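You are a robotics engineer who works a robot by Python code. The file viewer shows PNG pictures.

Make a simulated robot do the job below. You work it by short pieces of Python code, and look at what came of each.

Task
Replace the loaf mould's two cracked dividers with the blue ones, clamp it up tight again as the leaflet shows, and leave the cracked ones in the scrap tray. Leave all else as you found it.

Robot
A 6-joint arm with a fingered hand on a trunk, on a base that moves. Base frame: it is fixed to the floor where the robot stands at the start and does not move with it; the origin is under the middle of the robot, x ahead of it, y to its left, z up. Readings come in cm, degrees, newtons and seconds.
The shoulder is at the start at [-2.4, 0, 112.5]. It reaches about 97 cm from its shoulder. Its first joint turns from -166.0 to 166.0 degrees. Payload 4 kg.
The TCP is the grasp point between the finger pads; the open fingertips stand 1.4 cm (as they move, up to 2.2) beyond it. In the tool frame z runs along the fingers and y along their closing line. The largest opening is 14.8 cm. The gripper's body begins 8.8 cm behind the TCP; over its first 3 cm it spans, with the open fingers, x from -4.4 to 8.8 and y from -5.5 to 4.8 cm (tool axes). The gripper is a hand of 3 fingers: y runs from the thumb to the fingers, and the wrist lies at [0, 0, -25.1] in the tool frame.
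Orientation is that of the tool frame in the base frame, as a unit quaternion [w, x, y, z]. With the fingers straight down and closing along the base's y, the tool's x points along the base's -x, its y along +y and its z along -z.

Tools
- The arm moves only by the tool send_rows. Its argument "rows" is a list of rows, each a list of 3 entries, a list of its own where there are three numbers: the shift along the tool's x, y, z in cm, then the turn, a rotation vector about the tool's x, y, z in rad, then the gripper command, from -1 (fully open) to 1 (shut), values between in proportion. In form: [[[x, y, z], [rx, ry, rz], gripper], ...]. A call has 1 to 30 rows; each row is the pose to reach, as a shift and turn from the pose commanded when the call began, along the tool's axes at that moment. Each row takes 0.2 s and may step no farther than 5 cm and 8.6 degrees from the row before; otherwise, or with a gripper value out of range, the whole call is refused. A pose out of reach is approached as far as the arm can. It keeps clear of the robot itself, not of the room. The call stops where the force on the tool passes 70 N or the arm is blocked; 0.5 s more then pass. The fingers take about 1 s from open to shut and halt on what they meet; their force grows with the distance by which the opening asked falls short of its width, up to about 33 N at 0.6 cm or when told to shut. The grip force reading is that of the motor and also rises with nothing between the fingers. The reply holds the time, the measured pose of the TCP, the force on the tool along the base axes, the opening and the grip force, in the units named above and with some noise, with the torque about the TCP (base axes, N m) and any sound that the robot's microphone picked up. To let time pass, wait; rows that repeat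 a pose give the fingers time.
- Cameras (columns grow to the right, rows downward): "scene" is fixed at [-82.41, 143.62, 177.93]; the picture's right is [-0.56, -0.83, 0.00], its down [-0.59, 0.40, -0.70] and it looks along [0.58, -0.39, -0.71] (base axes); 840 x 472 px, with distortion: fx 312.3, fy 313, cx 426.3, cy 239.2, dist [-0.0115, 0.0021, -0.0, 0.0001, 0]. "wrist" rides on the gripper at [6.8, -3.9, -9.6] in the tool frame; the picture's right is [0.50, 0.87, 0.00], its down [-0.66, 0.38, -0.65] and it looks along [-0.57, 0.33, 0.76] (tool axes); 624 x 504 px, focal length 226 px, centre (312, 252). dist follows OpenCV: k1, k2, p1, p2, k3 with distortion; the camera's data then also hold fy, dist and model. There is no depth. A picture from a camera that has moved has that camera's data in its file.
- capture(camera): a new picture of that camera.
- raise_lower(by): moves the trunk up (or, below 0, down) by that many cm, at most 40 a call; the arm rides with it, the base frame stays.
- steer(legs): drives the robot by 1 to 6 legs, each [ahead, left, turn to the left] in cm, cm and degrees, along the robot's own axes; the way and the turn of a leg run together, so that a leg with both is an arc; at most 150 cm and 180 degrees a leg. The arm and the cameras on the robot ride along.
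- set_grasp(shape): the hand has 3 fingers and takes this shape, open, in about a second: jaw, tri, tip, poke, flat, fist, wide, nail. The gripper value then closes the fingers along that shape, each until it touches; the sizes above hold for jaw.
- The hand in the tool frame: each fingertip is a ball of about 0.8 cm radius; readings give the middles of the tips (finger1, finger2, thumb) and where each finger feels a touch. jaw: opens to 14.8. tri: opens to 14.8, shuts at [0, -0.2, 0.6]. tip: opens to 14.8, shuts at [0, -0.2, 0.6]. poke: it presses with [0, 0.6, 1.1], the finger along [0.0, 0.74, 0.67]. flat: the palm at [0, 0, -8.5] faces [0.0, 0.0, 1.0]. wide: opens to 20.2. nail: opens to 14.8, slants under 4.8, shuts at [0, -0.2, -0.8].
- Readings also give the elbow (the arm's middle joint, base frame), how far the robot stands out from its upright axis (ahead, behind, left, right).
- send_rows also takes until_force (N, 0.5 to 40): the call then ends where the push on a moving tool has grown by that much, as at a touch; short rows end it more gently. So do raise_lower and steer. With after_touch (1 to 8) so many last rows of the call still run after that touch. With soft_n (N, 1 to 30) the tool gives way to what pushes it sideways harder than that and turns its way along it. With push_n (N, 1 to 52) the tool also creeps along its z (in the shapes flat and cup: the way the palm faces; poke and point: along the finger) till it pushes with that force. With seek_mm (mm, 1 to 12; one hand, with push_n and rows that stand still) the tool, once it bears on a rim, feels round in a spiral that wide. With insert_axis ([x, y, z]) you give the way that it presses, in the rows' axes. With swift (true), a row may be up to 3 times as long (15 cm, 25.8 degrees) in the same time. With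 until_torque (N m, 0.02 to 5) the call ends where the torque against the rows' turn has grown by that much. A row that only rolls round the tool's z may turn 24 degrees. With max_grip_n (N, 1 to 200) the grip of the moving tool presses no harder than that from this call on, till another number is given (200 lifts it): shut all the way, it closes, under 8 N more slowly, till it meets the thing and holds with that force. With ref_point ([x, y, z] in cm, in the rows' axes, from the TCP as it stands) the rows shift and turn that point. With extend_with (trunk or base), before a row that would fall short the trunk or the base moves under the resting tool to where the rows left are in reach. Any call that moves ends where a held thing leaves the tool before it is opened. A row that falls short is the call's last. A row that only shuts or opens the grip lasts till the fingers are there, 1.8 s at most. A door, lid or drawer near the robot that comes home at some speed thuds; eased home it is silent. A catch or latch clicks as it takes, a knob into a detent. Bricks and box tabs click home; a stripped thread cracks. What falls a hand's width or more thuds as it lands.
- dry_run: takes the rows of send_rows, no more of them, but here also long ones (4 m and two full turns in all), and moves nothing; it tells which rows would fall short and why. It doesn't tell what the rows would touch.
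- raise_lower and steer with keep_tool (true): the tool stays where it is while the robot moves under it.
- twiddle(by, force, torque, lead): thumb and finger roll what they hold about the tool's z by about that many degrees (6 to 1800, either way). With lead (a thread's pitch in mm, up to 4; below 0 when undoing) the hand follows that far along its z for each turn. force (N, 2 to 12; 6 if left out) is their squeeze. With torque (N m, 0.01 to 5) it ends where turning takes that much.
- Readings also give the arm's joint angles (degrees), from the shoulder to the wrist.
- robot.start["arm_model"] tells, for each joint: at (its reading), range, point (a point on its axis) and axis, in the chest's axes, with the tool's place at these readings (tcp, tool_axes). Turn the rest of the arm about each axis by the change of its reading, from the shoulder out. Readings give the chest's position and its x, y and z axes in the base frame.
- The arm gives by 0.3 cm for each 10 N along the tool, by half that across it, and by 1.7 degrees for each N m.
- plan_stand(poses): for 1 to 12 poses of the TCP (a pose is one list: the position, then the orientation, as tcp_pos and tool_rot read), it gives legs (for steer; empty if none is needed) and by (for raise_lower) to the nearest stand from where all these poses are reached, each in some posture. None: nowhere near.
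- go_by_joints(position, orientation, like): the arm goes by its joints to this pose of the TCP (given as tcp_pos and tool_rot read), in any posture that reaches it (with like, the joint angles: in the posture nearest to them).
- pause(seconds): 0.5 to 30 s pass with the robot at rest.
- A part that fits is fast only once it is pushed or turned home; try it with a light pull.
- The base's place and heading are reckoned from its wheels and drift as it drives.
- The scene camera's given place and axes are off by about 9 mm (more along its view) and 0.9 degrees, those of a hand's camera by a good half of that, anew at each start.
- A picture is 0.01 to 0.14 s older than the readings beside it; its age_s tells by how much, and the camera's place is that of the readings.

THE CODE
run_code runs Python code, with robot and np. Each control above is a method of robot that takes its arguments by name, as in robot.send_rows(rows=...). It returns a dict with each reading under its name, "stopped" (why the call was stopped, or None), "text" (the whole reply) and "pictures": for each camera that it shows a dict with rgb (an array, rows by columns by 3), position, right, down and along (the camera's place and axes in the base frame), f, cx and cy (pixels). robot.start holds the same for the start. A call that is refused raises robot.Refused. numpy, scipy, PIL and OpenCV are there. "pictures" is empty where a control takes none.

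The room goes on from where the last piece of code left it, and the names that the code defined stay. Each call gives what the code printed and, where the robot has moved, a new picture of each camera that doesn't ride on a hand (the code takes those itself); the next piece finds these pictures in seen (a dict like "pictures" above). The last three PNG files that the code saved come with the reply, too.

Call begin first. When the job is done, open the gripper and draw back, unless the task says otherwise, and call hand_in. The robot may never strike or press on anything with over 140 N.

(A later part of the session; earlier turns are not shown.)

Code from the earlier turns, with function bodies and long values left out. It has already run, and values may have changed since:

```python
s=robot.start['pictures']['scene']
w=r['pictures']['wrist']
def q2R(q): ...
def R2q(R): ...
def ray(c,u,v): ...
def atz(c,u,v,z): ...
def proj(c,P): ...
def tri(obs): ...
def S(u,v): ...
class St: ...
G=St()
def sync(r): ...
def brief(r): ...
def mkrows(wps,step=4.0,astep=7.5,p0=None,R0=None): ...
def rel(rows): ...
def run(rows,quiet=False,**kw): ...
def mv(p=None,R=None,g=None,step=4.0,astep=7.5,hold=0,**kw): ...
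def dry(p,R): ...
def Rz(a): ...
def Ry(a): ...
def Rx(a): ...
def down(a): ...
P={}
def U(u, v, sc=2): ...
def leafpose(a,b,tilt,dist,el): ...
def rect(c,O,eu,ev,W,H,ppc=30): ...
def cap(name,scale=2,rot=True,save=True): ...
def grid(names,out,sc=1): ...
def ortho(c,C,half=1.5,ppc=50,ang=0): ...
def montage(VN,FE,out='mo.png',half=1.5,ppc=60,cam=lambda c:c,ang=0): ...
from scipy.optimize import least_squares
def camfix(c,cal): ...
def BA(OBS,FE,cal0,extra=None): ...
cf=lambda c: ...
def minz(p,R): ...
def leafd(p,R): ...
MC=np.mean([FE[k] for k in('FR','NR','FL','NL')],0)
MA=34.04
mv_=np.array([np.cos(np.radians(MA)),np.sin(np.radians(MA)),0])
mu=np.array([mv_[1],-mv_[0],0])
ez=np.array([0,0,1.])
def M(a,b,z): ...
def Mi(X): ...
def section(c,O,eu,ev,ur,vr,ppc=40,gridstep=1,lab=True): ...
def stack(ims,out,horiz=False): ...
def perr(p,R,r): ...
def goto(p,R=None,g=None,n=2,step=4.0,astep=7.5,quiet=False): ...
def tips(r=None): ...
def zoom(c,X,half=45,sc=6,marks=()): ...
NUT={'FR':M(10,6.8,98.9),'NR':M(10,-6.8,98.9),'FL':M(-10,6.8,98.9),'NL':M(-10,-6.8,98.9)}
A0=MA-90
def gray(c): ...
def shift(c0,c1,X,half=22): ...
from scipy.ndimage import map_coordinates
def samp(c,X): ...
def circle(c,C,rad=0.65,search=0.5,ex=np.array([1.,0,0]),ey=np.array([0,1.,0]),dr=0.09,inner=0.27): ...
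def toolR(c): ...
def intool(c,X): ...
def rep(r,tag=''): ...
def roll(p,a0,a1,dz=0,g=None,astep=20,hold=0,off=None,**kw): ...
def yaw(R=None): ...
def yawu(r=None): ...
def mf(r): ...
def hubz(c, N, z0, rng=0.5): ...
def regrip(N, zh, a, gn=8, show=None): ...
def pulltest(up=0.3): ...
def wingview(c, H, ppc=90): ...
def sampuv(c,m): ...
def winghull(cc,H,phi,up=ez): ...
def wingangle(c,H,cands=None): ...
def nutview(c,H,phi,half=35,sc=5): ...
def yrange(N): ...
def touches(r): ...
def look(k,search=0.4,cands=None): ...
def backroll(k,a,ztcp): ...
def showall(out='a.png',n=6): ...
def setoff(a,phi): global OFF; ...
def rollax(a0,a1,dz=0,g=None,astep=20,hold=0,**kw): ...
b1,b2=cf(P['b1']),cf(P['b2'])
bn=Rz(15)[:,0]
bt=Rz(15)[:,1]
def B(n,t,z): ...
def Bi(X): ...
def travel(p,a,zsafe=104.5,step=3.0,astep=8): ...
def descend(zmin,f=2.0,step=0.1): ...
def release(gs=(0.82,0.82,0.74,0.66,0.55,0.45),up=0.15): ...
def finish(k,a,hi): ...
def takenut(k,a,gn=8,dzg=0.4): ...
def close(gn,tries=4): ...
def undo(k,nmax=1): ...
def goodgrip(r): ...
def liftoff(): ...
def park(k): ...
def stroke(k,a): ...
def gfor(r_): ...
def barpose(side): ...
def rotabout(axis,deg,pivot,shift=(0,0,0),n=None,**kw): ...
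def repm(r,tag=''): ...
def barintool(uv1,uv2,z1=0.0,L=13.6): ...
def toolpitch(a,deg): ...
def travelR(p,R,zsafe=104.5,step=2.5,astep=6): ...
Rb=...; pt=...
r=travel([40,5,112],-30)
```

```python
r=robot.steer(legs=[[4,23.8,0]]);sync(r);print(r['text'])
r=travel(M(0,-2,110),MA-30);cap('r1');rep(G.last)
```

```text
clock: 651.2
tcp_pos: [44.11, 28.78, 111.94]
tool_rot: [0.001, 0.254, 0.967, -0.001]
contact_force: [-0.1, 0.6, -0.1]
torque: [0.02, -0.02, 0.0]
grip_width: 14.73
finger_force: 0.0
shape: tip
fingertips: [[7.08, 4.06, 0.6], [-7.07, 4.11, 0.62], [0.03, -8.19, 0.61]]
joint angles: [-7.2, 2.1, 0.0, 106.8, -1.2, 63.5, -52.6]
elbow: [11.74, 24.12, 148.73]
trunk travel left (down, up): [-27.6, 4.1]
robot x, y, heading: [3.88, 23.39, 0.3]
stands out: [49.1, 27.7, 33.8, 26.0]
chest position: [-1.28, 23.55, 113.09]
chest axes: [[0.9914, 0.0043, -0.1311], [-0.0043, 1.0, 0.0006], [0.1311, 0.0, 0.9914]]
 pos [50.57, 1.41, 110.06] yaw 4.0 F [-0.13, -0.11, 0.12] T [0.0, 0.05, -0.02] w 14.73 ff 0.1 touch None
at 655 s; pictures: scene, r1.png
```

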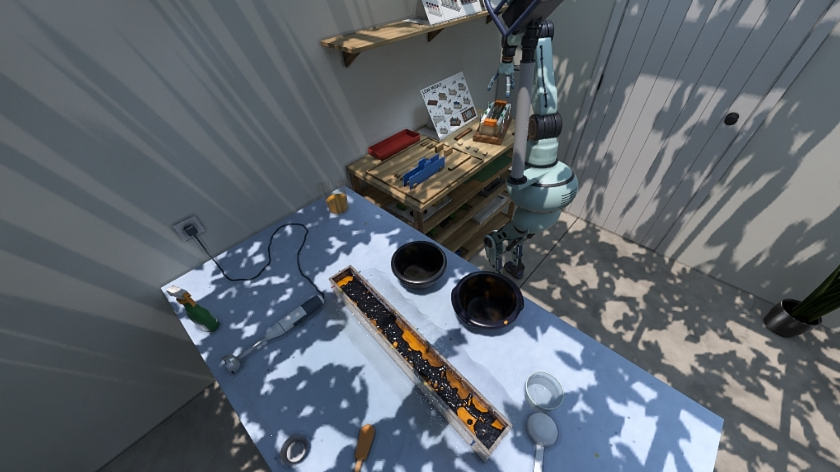

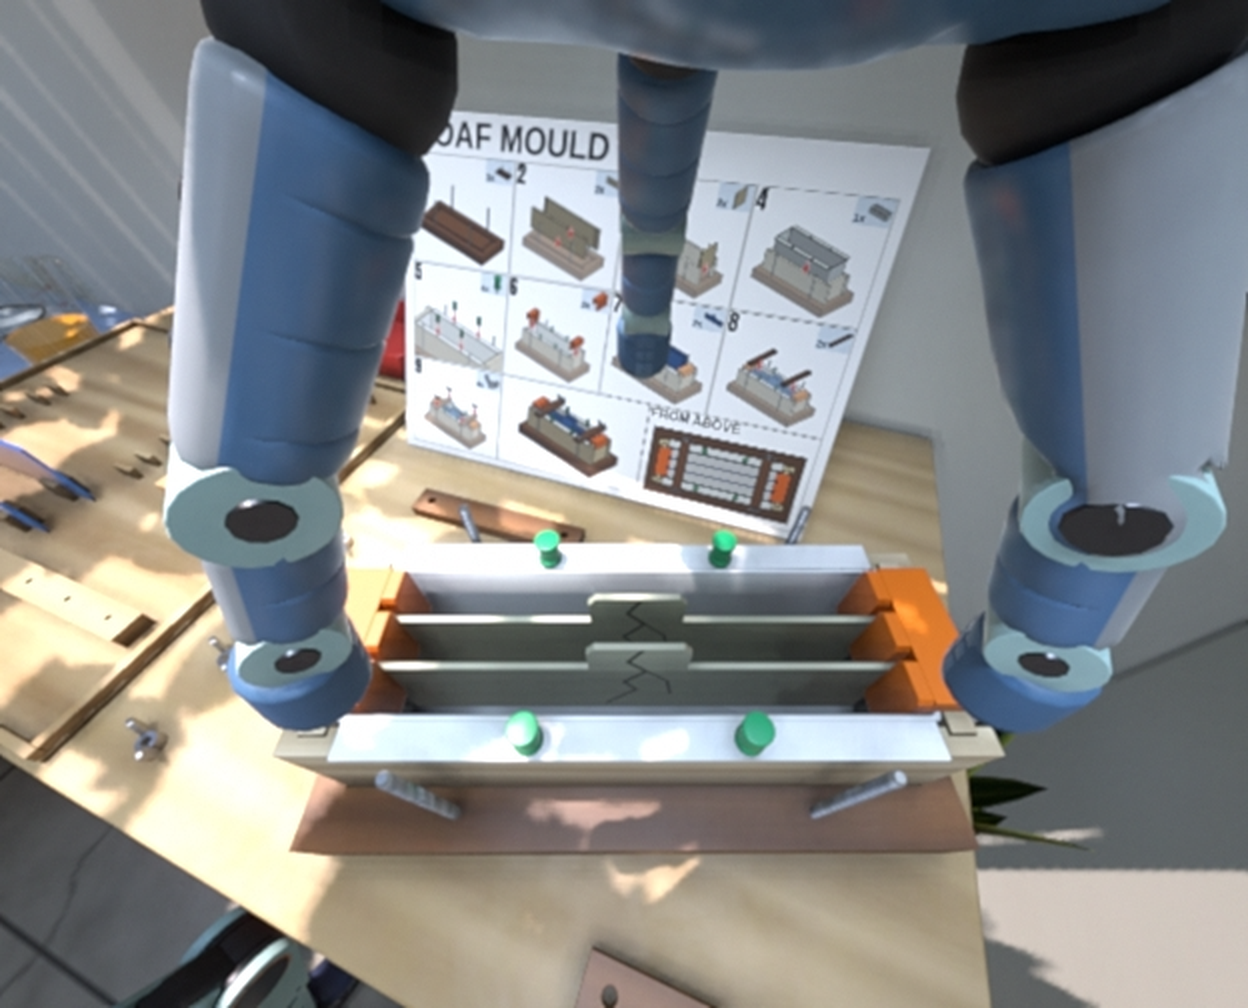

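```python
PINS={'p1':(5,4.9),'p2':(-5,4.9),'p3':(5,-4.9),'p4':(-5,-4.9)}
def pinfind(c,X0,search=1.0):
    cc=cf(c);im=c['rgb'].astype(np.float32);gr=np.clip((im[...,1]-im[...,0])/(im[...,1]+20)*4,0,1)
    X0=np.array(X0);away=X0[:2]-cc['position'][:2];a0=np.arctan2(away[1],away[0]);span=np.radians(110)
    th=a0+np.linspace(-span,span,25);E=np.stack([np.cos(th),np.sin(th),0*th],1)
    def S_(X):
        m=proj(cc,X);return map_coordinates(gr,[m[...,1],m[...,0]],order=1,mode='constant')
    best=np.zeros(3)
    for R_,st in((search,0.06),(0.07,0.01)):
        t=np.arange(-R_,R_+1e-6,st);D=best+np.stack(np.meshgrid(t,t,[0]),-1).reshape(-1,3);C=(X0+D)[:,None]
        sc=(S_(C+E*0.56)-S_(C+E*0.76)).mean(1)+0.2*S_(C+E*0.3).mean(1);best=D[sc.argmax()]
    return X0+best,sc.max()
def fitmould(names,search=1.0,thr=0.45,verbose=True):
    A=[];Bq=[];tag=[]
    for n in names:
        for k_,(a,b) in PINS.items():
            X,sc=pinfind(P[n],M(a,b,98.5),search)
            if sc>thr: A.append([a,b]);Bq.append(X[:2]);tag.append((n,k_,round(float(sc),2)))
    A=np.array(A);Bq=np.array(Bq)
    def res(x):
        v=np.array([np.cos(np.radians(x[2])),np.sin(np.radians(x[2]))]);u=np.array([v[1],-v[0]]);return (x[:2]+A[:,:1]*u+A[:,1:]*v-Bq).ravel()
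    o=least_squares(res,[MC[0],MC[1],MA],loss='soft_l1',f_scale=0.1)
    if verbose:
        for n in names: print(n,[(t[1],t[2],tuple(np.round(e,2))) for t,e in zip(tag,o.fun.reshape(-1,2).tolist()) if t[0]==n].__repr__().replace('np.float64',''))
    return o.x
def setmould(x):
    global MC,MA,mu,mv_,A0,NUT
    MC=np.array([x[0],x[1],0]);MA=x[2];mv_=np.array([np.cos(np.radians(MA)),np.sin(np.radians(MA)),0]);mu=np.array([mv_[1],-mv_[0],0]);A0=MA-90
    NUT={'FR':M(10,6.8,98.9),'NR':M(10,-6.8,98.9),'FL':M(-10,6.8,98.9),'NL':M(-10,-6.8,98.9)}
print('old views',fitmould(['k0','k1','k2','k3','k4','k5','k6'],verbose=False),'after nuts',fitmould(['o1','s0','s1'],verbose=False))
for n,a,b,yw in [('r2',-2,0,-86),('r3',0,2,-176),('r4',2,0,-266)]:
    travel(M(a,b,108),yw);cap(n,save=False)
x=fitmould(['r1','r2','r3','r4'],search=1.5);print(x)
MOLD0=(MC.copy(),MA);setmould(x)
montage(['r1','r2','r3','r4'],{**{k_:M(a,b,98.5) for k_,(a,b) in PINS.items()},**NUT},cam=cf)
```

```text
old views [52.44  2.49 33.97] after nuts [52.41  2.58 34.12]
r1 [('p1', 0.95, ((-0.05), (0.07))), ('p2', 0.86, ((-0.04), (0.11))), ('p3', 0.72, ((-0.13), (0.06))), ('p4', 0.56, ((-0.14), (-0.05)))]
r2 [('p1', 0.69, ((-0.09), (-0.06))), ('p2', 1.0, ((0.05), (-0.04))), ('p3', 0.82, ((0.09), (0.04))), ('p4', 1.0, ((0.11), (0.06)))]
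r3 [('p1', 0.78, ((0.05), (0.04))), ('p2', 1.09, ((0.01), (-0.02))), ('p3', 0.94, ((0.07), (0.07))), ('p4', 0.93, ((0.17), (-0.01)))]
r4 [('p1', 0.85, ((-0.13), (-0.07))), ('p2', 0.99, ((-0.08), (-0.08))), ('p3', 0.93, ((-0.04), (-0.03))), ('p4', 0.69, ((0.17), (-0.08)))]
[52.64  2.81 33.99]
at 666 s; pictures: scene, mo.png
```

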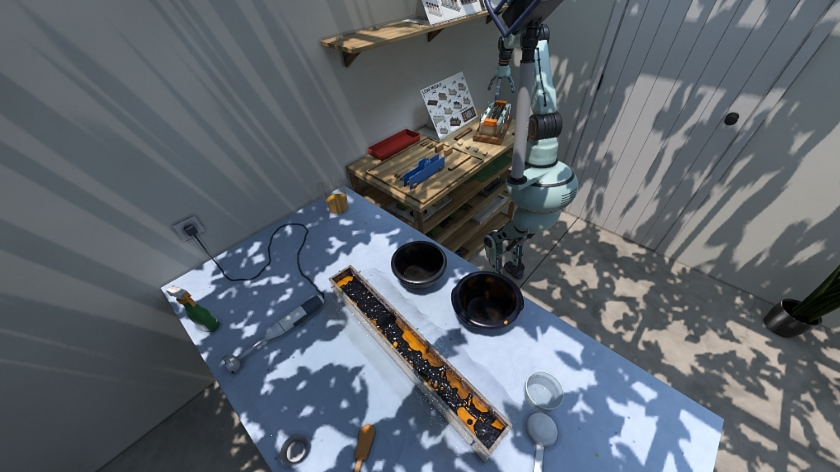

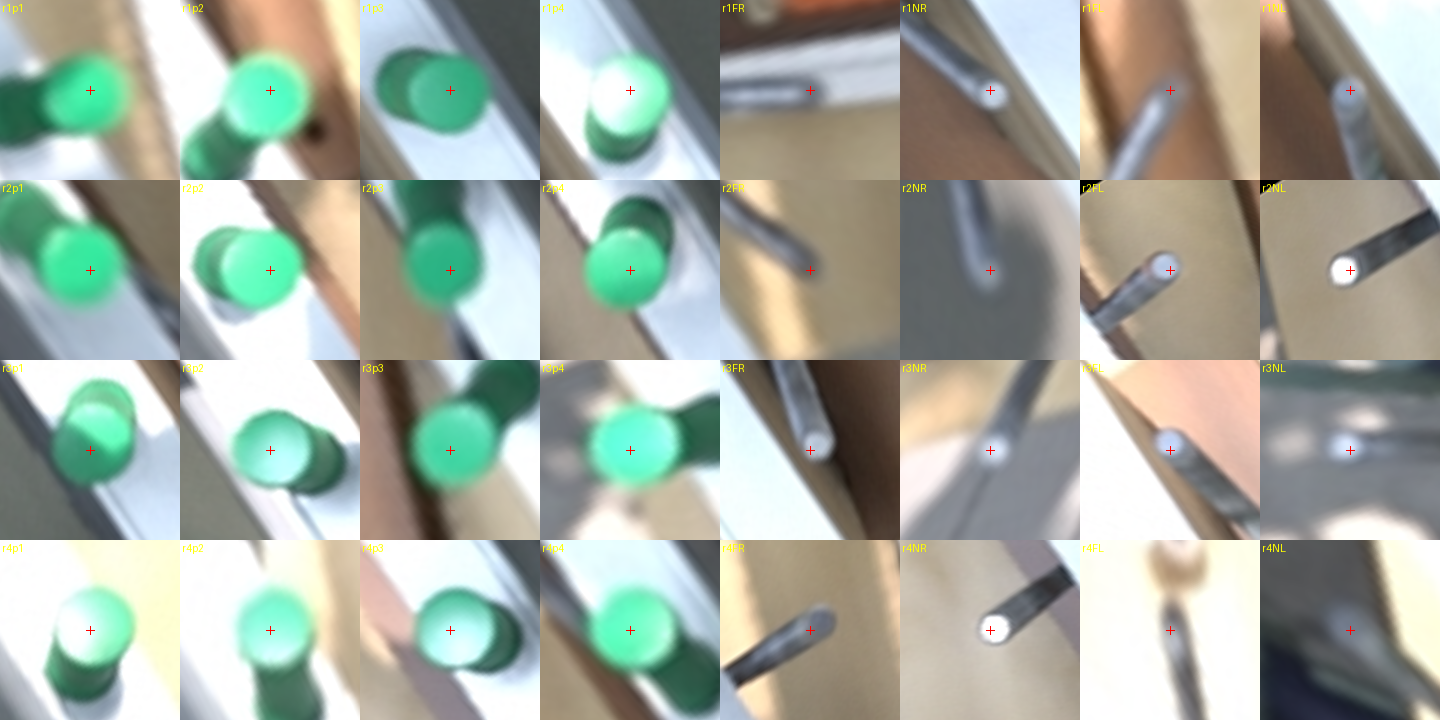

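```python
SH=np.array([1.7,23.6])
def yrange(N):
    j1=-np.degrees(np.arctan2(N[1]-SH[1],N[0]-SH[0])); return -262-j1+5,82-j1-5
travel(B(50,20,112),-15)
travel(B(66,38,108),-15,zsafe=112);cap('y1');rep(G.last)
travel(B(64,50,108),-15,zsafe=108);cap('y2');rep(G.last)
travel(B(46,57,104),-15,zsafe=108);cap('y3');rep(G.last)
```

```text
pos [53.99, 53.67, 107.88] yaw -14.9 F [-0.1, 0.2, 0.2] T [-0.01, 0.0, -0.01] w 14.73 ff 0.0 touch None  
 pos [49.13, 65.05, 108.28] yaw -15.1 F [-0.34, 0.02, -0.11] T [0.03, 0.01, 0.0] w 14.73 ff 0.0 touch None  
 pos [29.5, 67.02, 104.02] yaw -15.1 F [0.11, 0.19, -0.16] T [-0.01, 0.0, 0.01] w 14.73 ff 0.1 touch None
at 682 s; pictures: scene, y1.png, y2.png, y3.png
```

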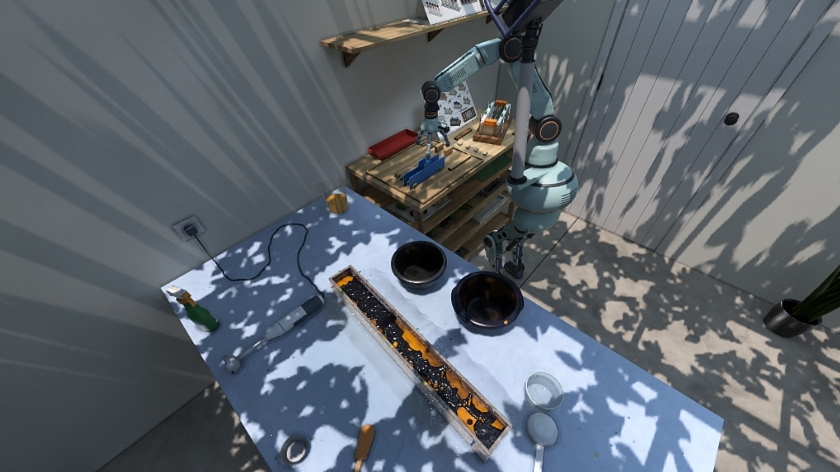

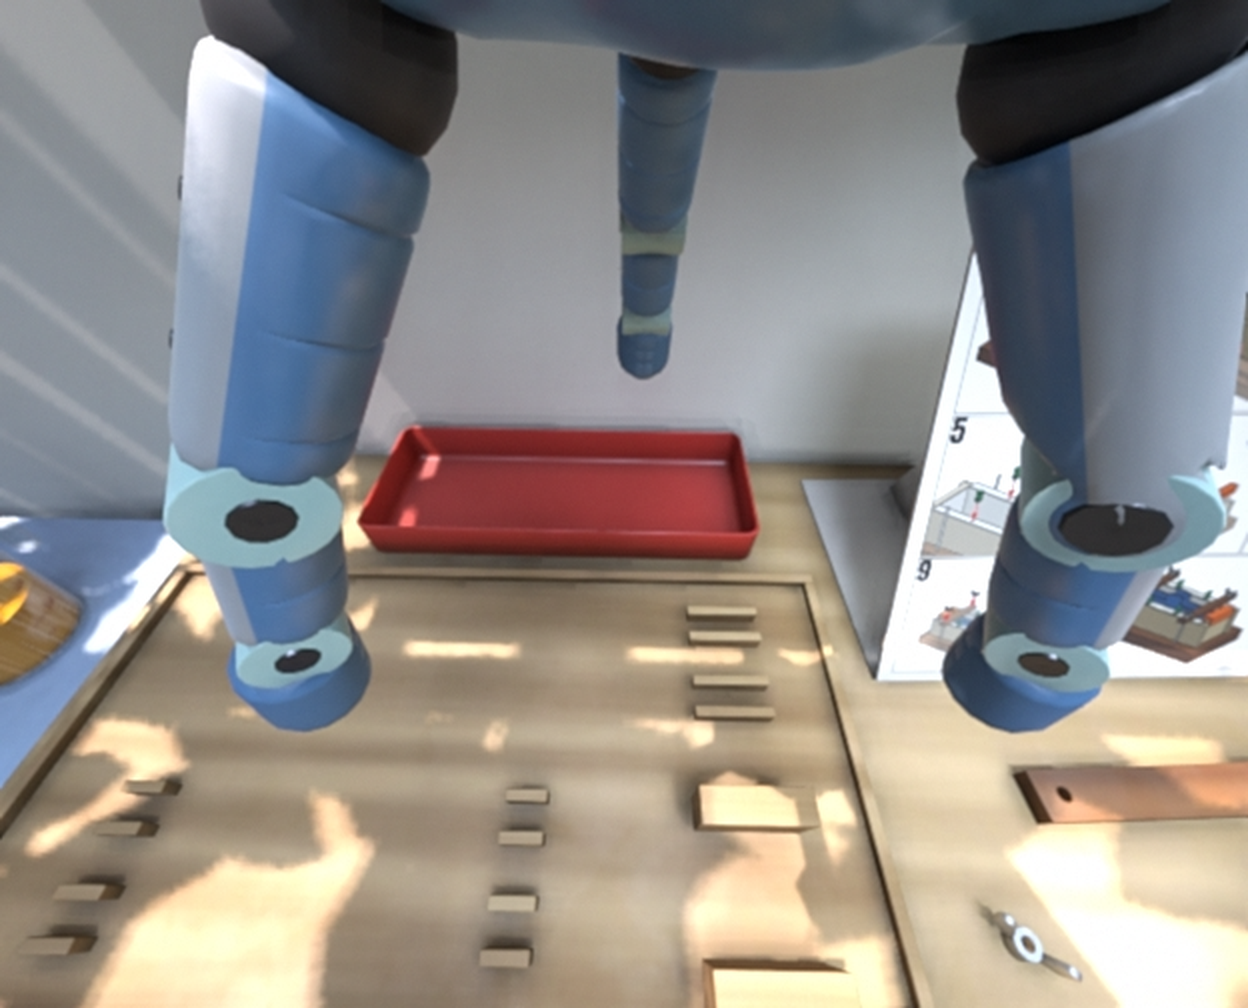

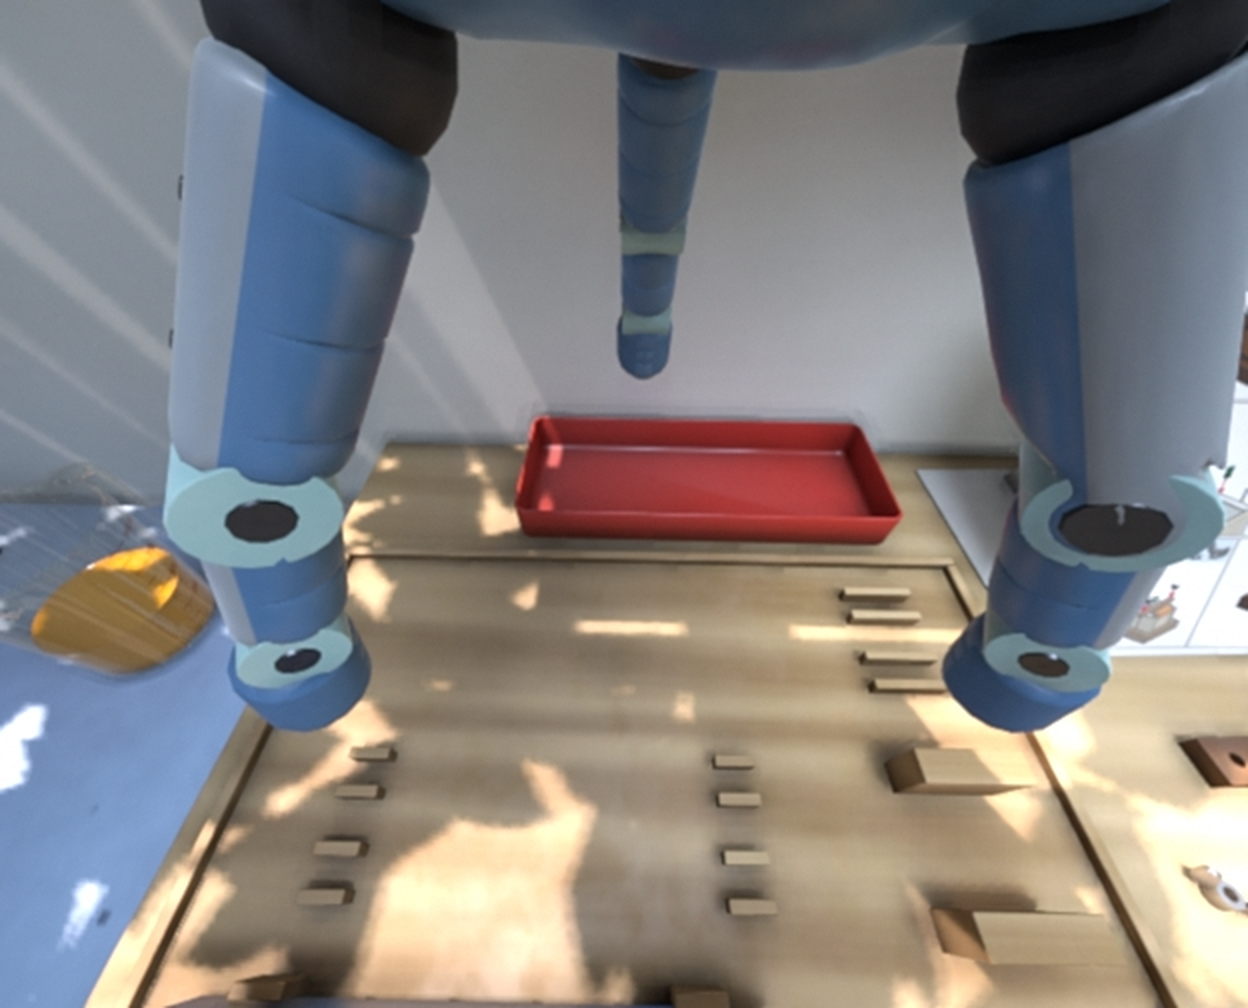

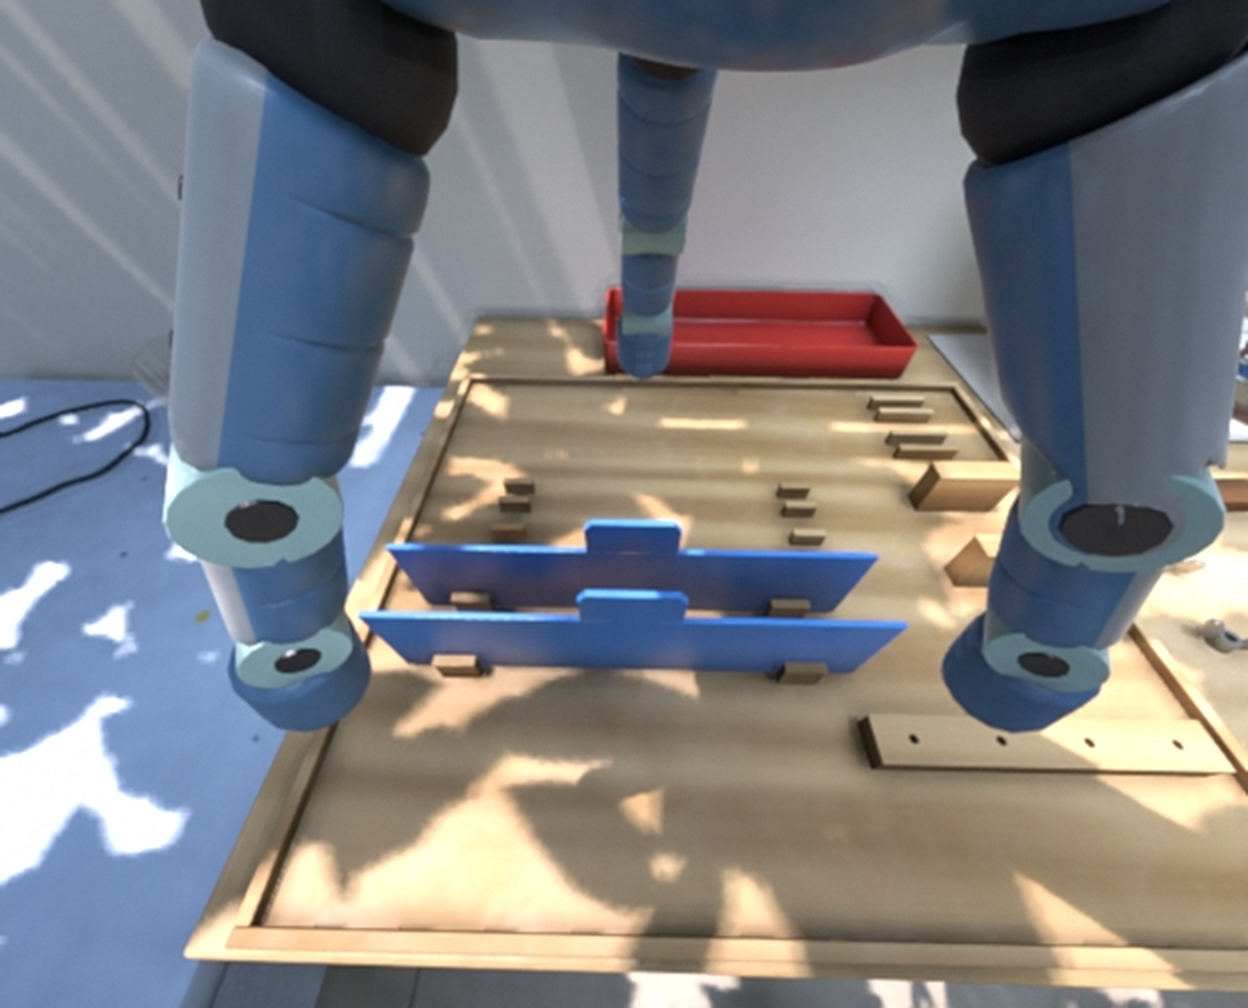

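```python
y1,y2,y3=cf(P['y1']),cf(P['y2']),cf(P['y3'])
for n,obs in [('rim far L',[(y1,412,427),(y2,537,417),(y3,609,287)]),('rim far R',[(y1,737,433),(y2,858,424),(y3,877,293)]),('rim near L',[(y1,360,522),(y2,516,507)]),('rim near R',[(y1,758,531),(y2,901,515),(y3,916,345)]),('floor far R',[(y1,727,462),(y2,843,453),(y3,866,322)]),('foot near R',[(y1,745,558),(y2,882,543),(y3,902,377)]),('bench back L',[(y2,387,443),(y3,478,317)]),('board back R',[(y1,809,578),(y2,953,563),(y3,955,385)])]:
    X,e=tri([(c_,*U(u,v)) for c_,u,v in obs]);print(n,Bi(X),e)
stack([section(y1,ez*88.6,-bt,bn,(-64,-22),(76,96),25,2),section(y3,B(48.6,0,0),-bt,ez,(-74,-40),(84,99),30,1)],'a.png')
```

```text
rim far L [92.94 59.11 88.37] [0.24 0.26 0.25]
rim far R [91.47 27.46 88.78] [0.07 0.1  0.07]
rim near L [81.34 59.74 87.94] [0.09 0.09]
rim near R [79.9  27.79 88.83] [0.09 0.1  0.09]
floor far R [90.61 27.94 85.69] [0.13 0.13 0.1 ]
foot near R [79.41 28.04 85.52] [0.14 0.1  0.16]
bench back L [92.32 75.45 85.09] [0.04 0.04]
board back R [77.08 23.57 86.16] [0.16 0.2  0.1 ]
at 682 s; pictures: a.png
```

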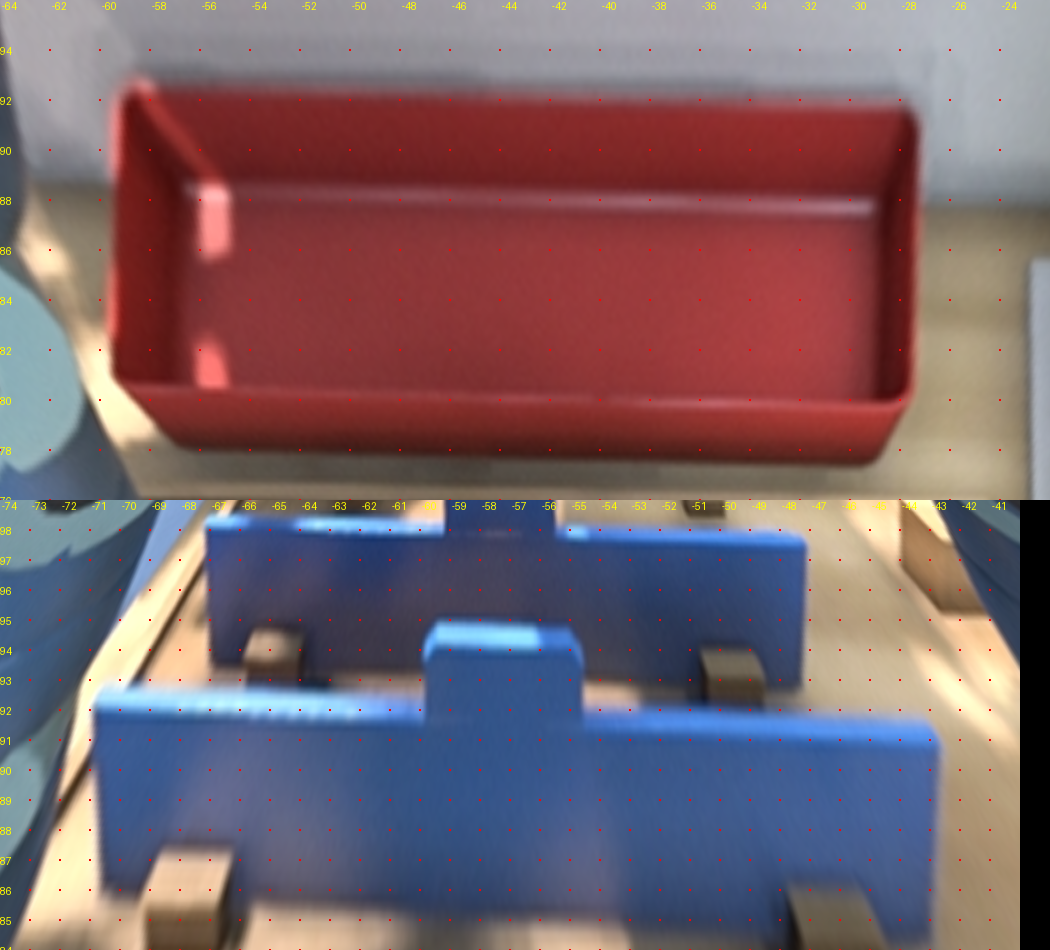

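```python
BA_=13.7;tn=Rz(BA_)[:,0];tt=Rz(BA_)[:,1]
TRC=B(86.2,43.5,85.3)
Rtray=Rz(BA_)@Ry(-45)@down(-90)
ptray=TRC+tn*4.8-Rtray@np.array([0,-0.33,9.2]);print(ptray,Bi(ptray),Rtray)
mv(G.p+[0,0,8],quiet=True)
travel(B(55,35,112),-76)
r=robot.dry_run(rows=rel([(ptray+[0,0,8],Rtray,G.g),(ptray,Rtray,G.g)]));print(r['text'])
DY=-0.33
def divpose(b,a_yaw): return M(0,b,0)-down(a_yaw)@np.array([0,DY,0])
mv(g=gfor(1.65),quiet=True)
pd=divpose(-1.27,A0)
r=travel(pd+[0,0,101.2],A0,zsafe=112);repm(r);print(tips(r))
c=cap('d1');sync(G.last)
section(cf(c),M(0,0,99.0),mu,mv_,(-5,5),(-4,4),80,0.5).save('a.png')
```

```text
[70.57 63.98 92.04] [84.73 43.53 92.04] [[-0.24  0.69  0.69]
 [ 0.97  0.17  0.17]
 [-0.    0.71 -0.71]]
every row is in reach
fingertips at the last pose, as now bent (base frame): [[72.3, 71.7, 94.9], [75.6, 57.9, 94.9], [65.5, 62.8, 86.2]]
 M [ -0.05  -0.94 101.19] F(a,b,z) [-0.64 -0.05 -0.5 ] T [ 0.01 -0.02  0.03] w 1.71 ff 0.1 None  
('r', array([1.58, 1.67, 1.78]), 'z', array([0.5 , 0.56, 0.59]))
at 694 s; pictures: scene, d1.png, a.png
```

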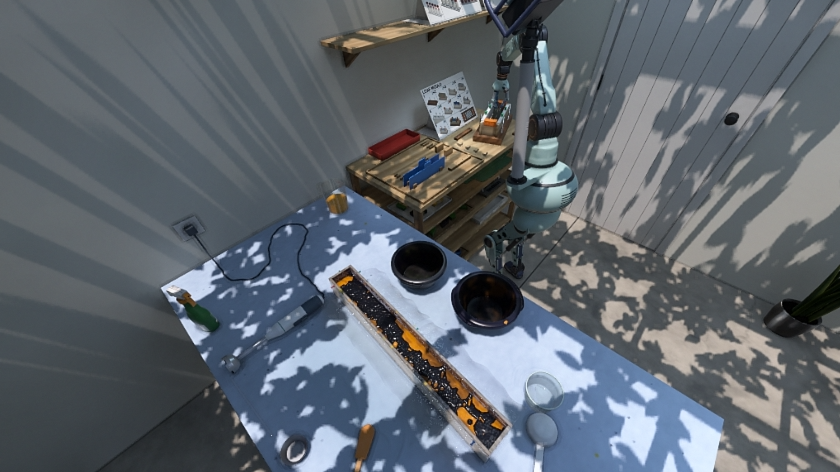

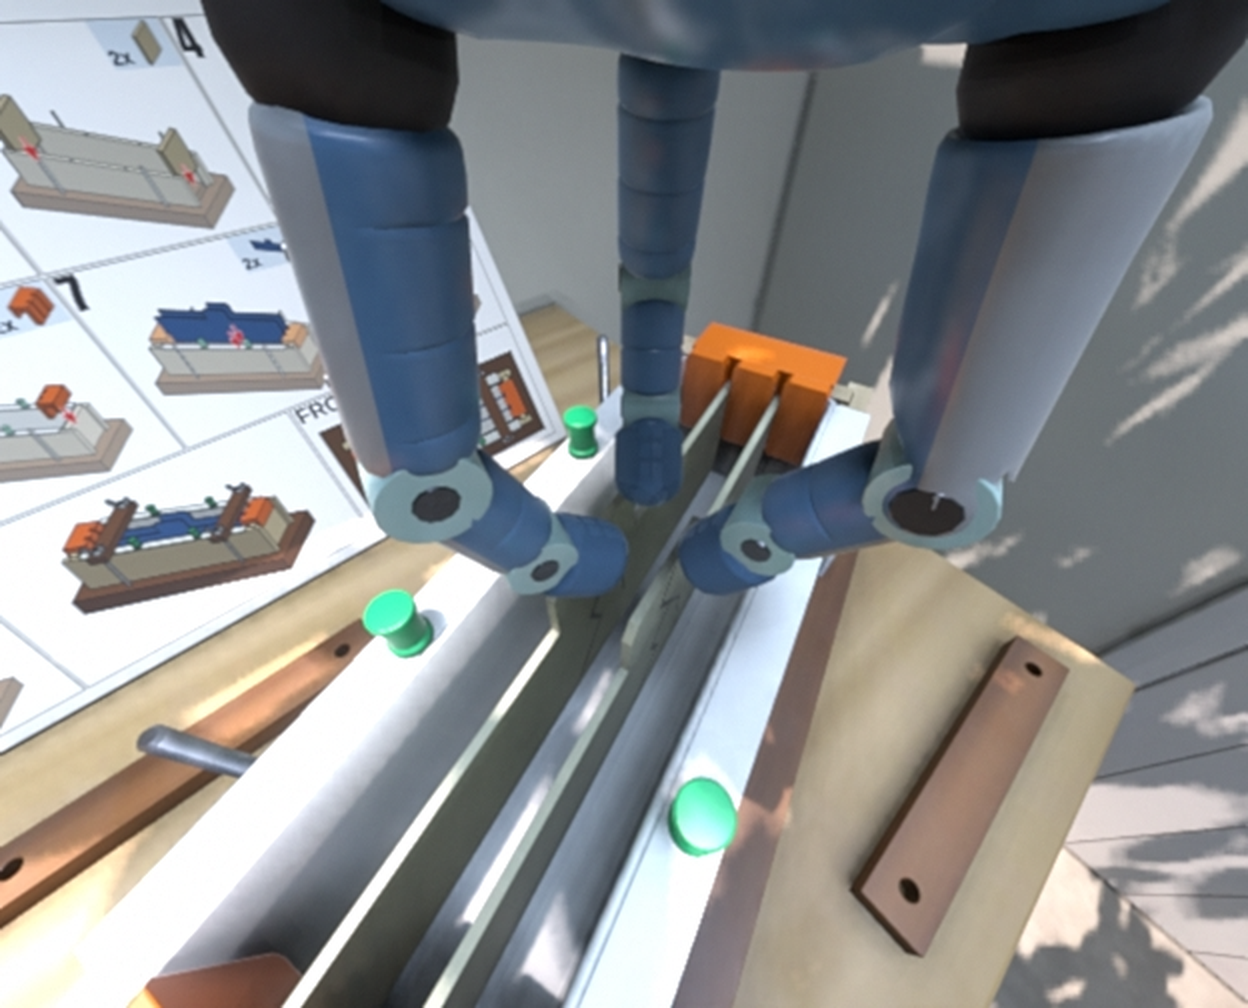

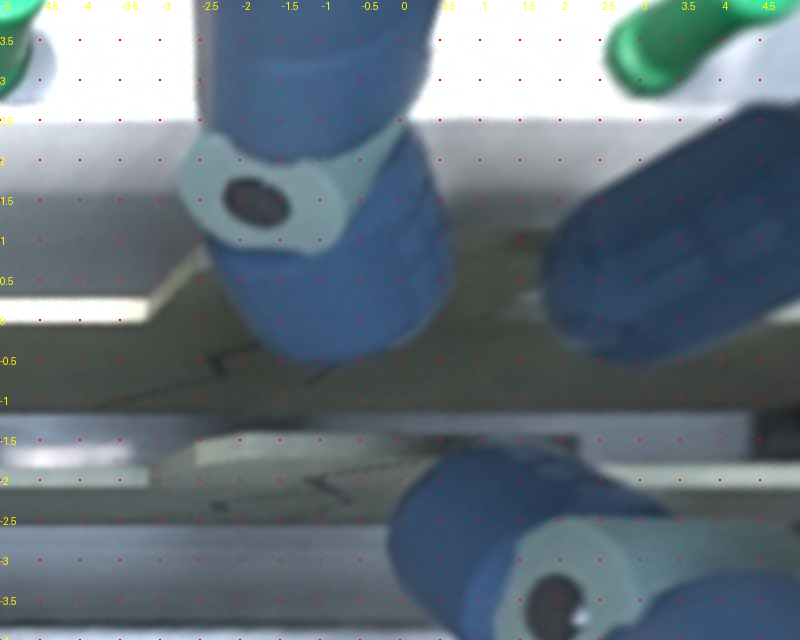

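```python
for k_,(a,b) in PINS.items():
    X,sc=pinfind(c,M(a,b,98.5),0.6);print(k_,Mi(X),sc)
pd=divpose(-1.48,A0)
r=mv(pd+[0,0,100.6],down(A0),hold=1,quiet=True);sync(r);repm(r)
r=mv(pd+[0,0,98.7],down(A0),step=0.2,until_force=3,quiet=True);repm(r)
r=mv(g=1,hold=4,quiet=True,max_grip_n=18);repm(r);print(r['fingertips'])
c=cap('d2');repm(G.last)
```

```text
p1 [ 5.24  4.93 98.5 ] 0.89967734
p2 [-4.87  4.86 98.5 ] 1.1097475
p3 [ 4.71 -4.33 98.5 ] 0.2867629
p4 [-4.79 -4.96 98.5 ] 1.1303098
 M [ -0.03  -1.05 100.56] F(a,b,z) [-0.45 -0.3   0.5 ] T [0.   0.   0.02] w 1.71 ff 0.1 None  
 M [-0.12 -1.26 98.74] F(a,b,z) [-0.48 -0.89 -0.3 ] T [-0.02 -0.05  0.  ] w 1.71 ff 0.1 None  
 M [-0.13 -1.27 98.72] F(a,b,z) [-0.08 -0.02 -0.04] T [-0.04  0.01  0.  ] w 0.17 ff 17.8 [[0.31, 0.15, 0.52], [-0.28, 0.13, 0.5], [0.06, -0.39, 0.67]]  
[[0.59, 0.48, 0.52], [-0.51, 0.49, 0.52], [0.07, -0.77, 0.67]]
 M [-0.12 -1.27 98.73] F(a,b,z) [-0.03 -0.75  0.17] T [-0.01  0.01 -0.01] w 0.17 ff 18.1 [[0.24, 0.23, 0.54], [-0.31, 0.13, 0.51], [-0.02, -0.41, 0.62]]
at 699 s; pictures: scene, d2.png
```

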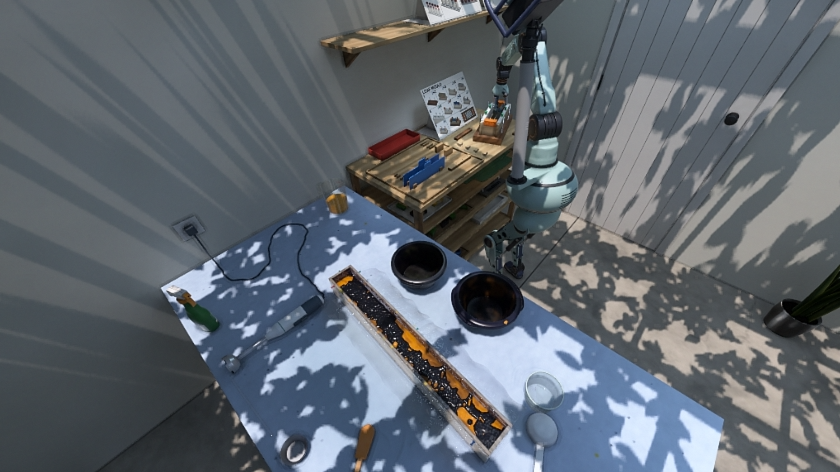

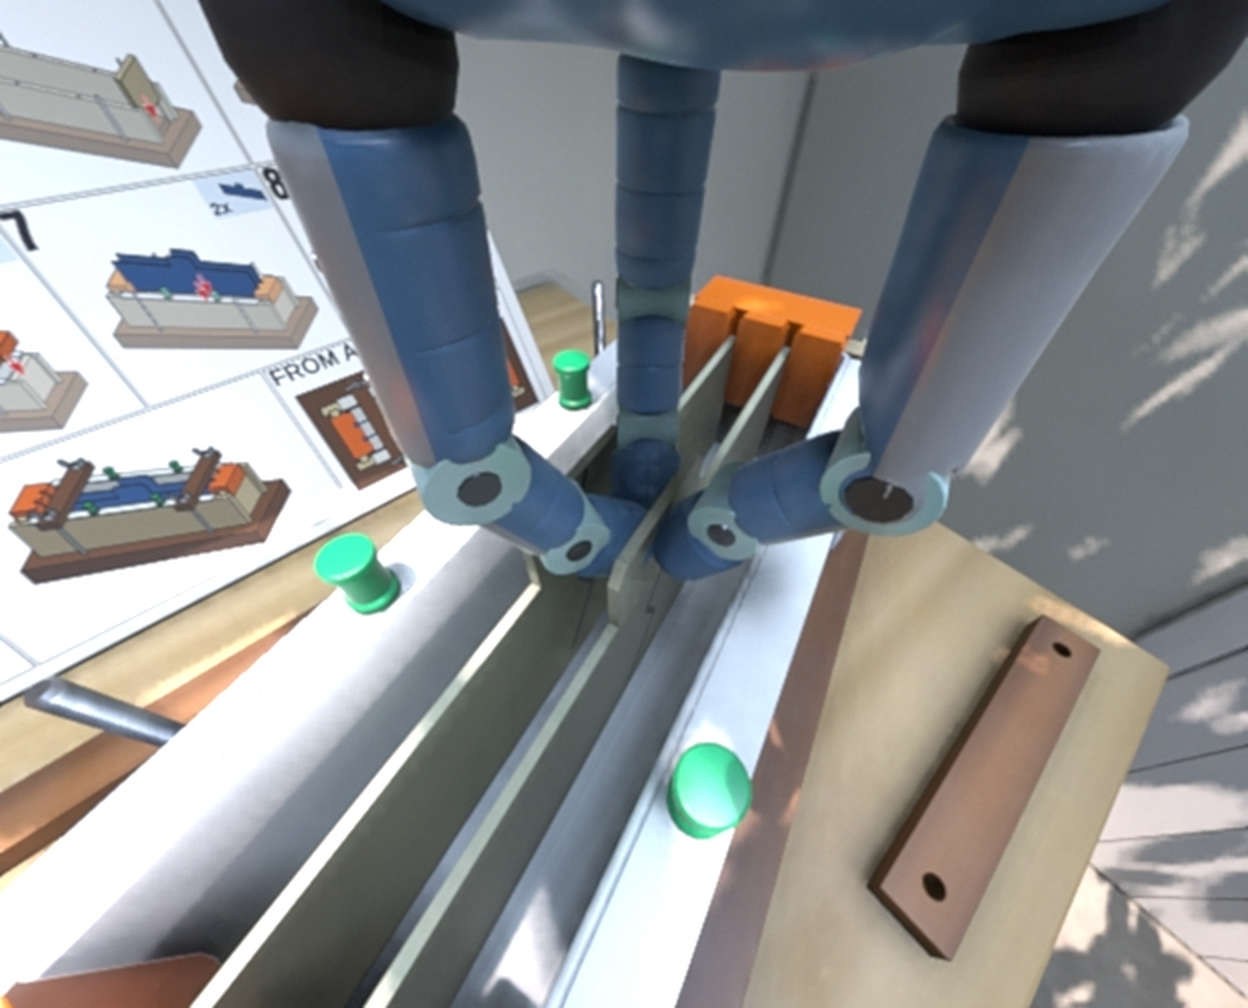

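```python
ims=[]
for i,dz in enumerate((1.5,2.5)):
    r=mv(G.p+[0,0,dz],down(A0),step=0.15,hold=2,soft_n=1,until_force=5,quiet=True);repm(r,'lift')
    c=cap('d3_%d'%i,save=False);ims.append(zoom(c,M(13,0,97.5),half=60,sc=5,marks=[M(12.65,-3.55,97.7),M(12.65,3.45,97.7),M(15.9,-3.6,97.7)]))
    if r['stopped']: break
ims.append(zoom(P['d2'],M(13,0,97.5),half=60,sc=5,marks=[M(12.65,-3.55,97.7),M(12.65,3.45,97.7),M(15.9,-3.6,97.7)]))
stack(ims,'a.png',True);cap('d3');
```

```text
lift M [-0.06 -1.09 99.99] F(a,b,z) [-0.02 -0.47 -0.62] T [-0.02 -0.01 -0.01] w 0.17 ff 18.4 [[0.27, 0.23, 0.51], [-0.29, 0.18, 0.42], [0.04, -0.38, 0.53]]  
lift M [ -0.21  -1.14 102.68] F(a,b,z) [-0.17 -0.21 -0.66] T [-0.01  0.04  0.  ] w 0.17 ff 18.1 [None, [-0.25, 0.21, 0.51], [0.14, -0.36, 0.52]]
at 707 s; pictures: scene, a.png, d3.png
```

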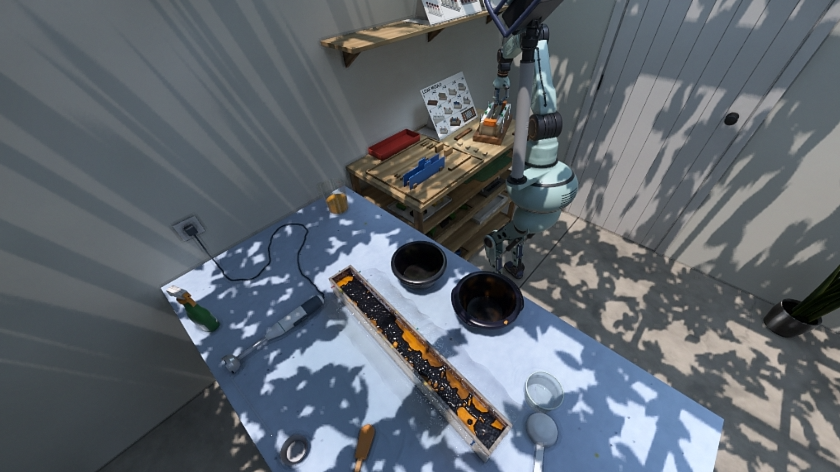

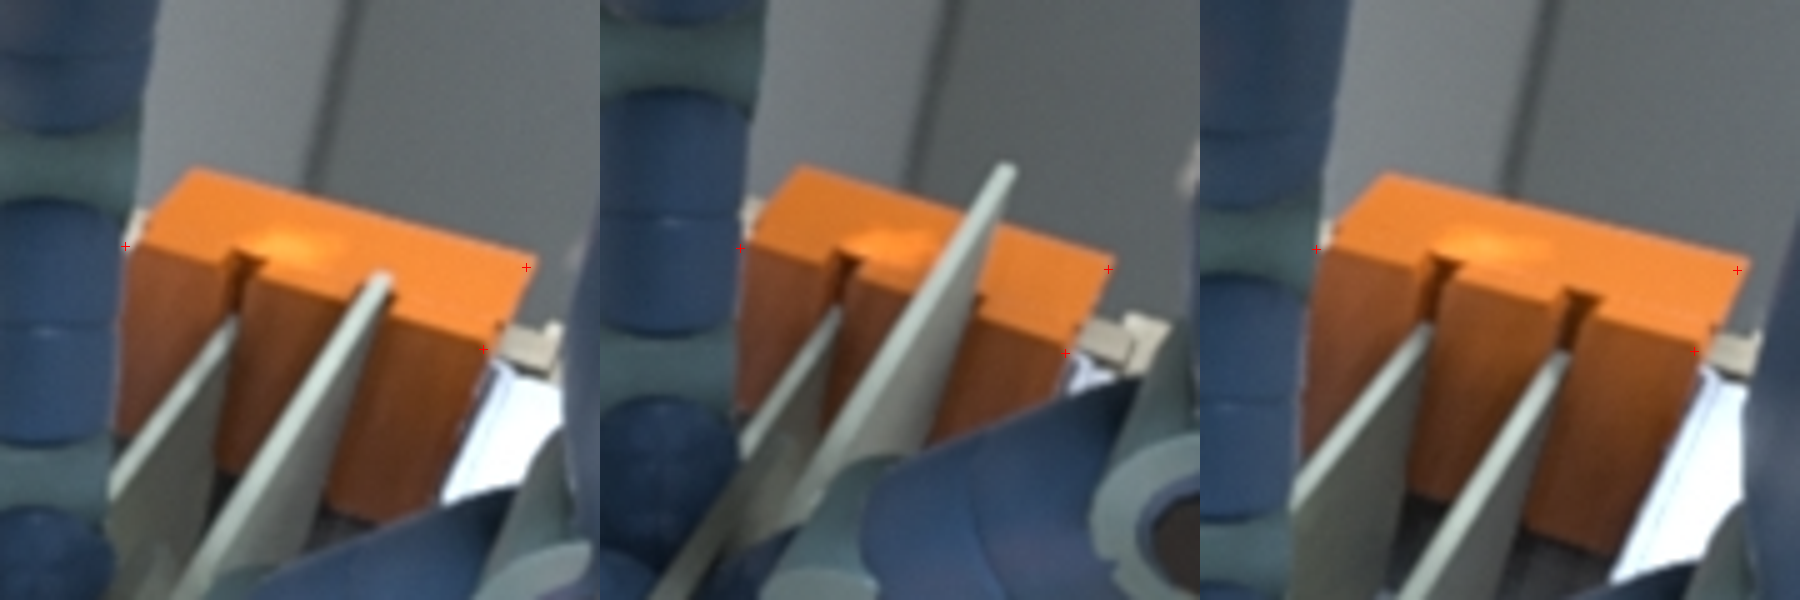

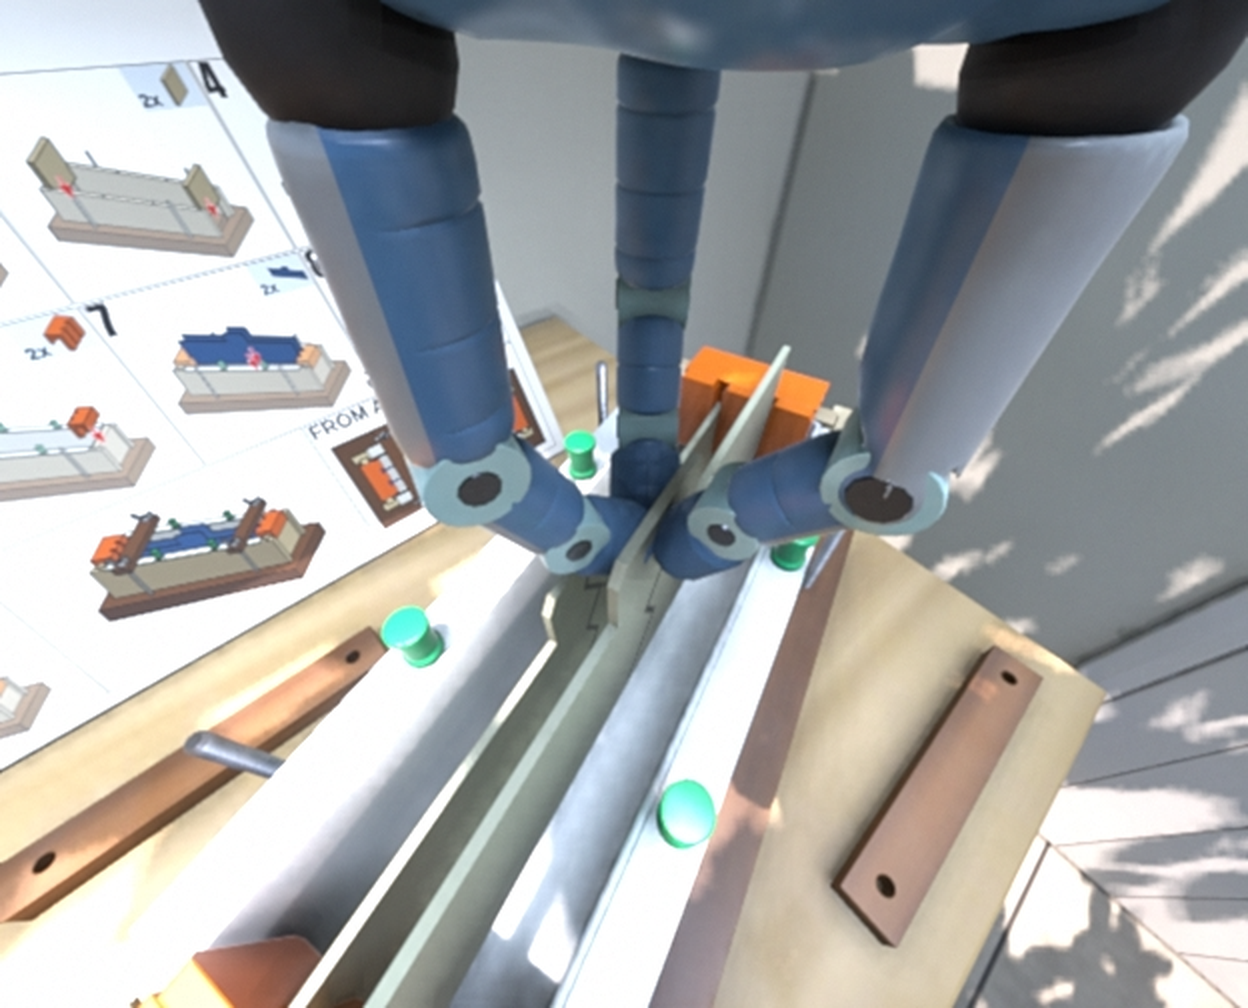

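```python
ims=[]
for i,z in enumerate((105.3,106.3,107.2,108.3)):
    r=mv([G.p[0],G.p[1],z],down(A0),step=0.2,hold=2,soft_n=1,until_force=5,quiet=True);repm(r,'lift')
    c=cap('d4_%d'%i,save=False);ims.append(zoom(c,M(13,-1,97.8),half=40,sc=5))
    if r['stopped']: break
stack(ims,'a.png',True);cap('d4');
```

```text
lift M [ -0.17  -1.05 105.39] F(a,b,z) [-0.33 -0.21 -0.76] T [-0.03 -0.03  0.  ] w 0.17 ff 18.2 [None, None, [-0.01, -0.43, 0.51]]  
lift M [ -0.07  -1.16 106.15] F(a,b,z) [ 0.1  -0.3  -0.76] T [-0.01  0.04  0.02] w 0.17 ff 17.8 [None, None, [0.01, -0.44, 0.47]]  
lift M [ -0.12  -1.15 107.24] F(a,b,z) [-0.08 -0.02 -0.79] T [-0.02  0.    0.  ] w 0.17 ff 17.8 [None, None, [-0.03, -0.43, 0.47]]  
lift M [  0.05  -1.07 108.26] F(a,b,z) [ 0.11 -0.11 -0.49] T [-0.01 -0.03  0.01] w 0.17 ff 18.3 [None, None, [0.08, -0.48, 0.56]]
at 718 s; pictures: scene, a.png, d4.png
```

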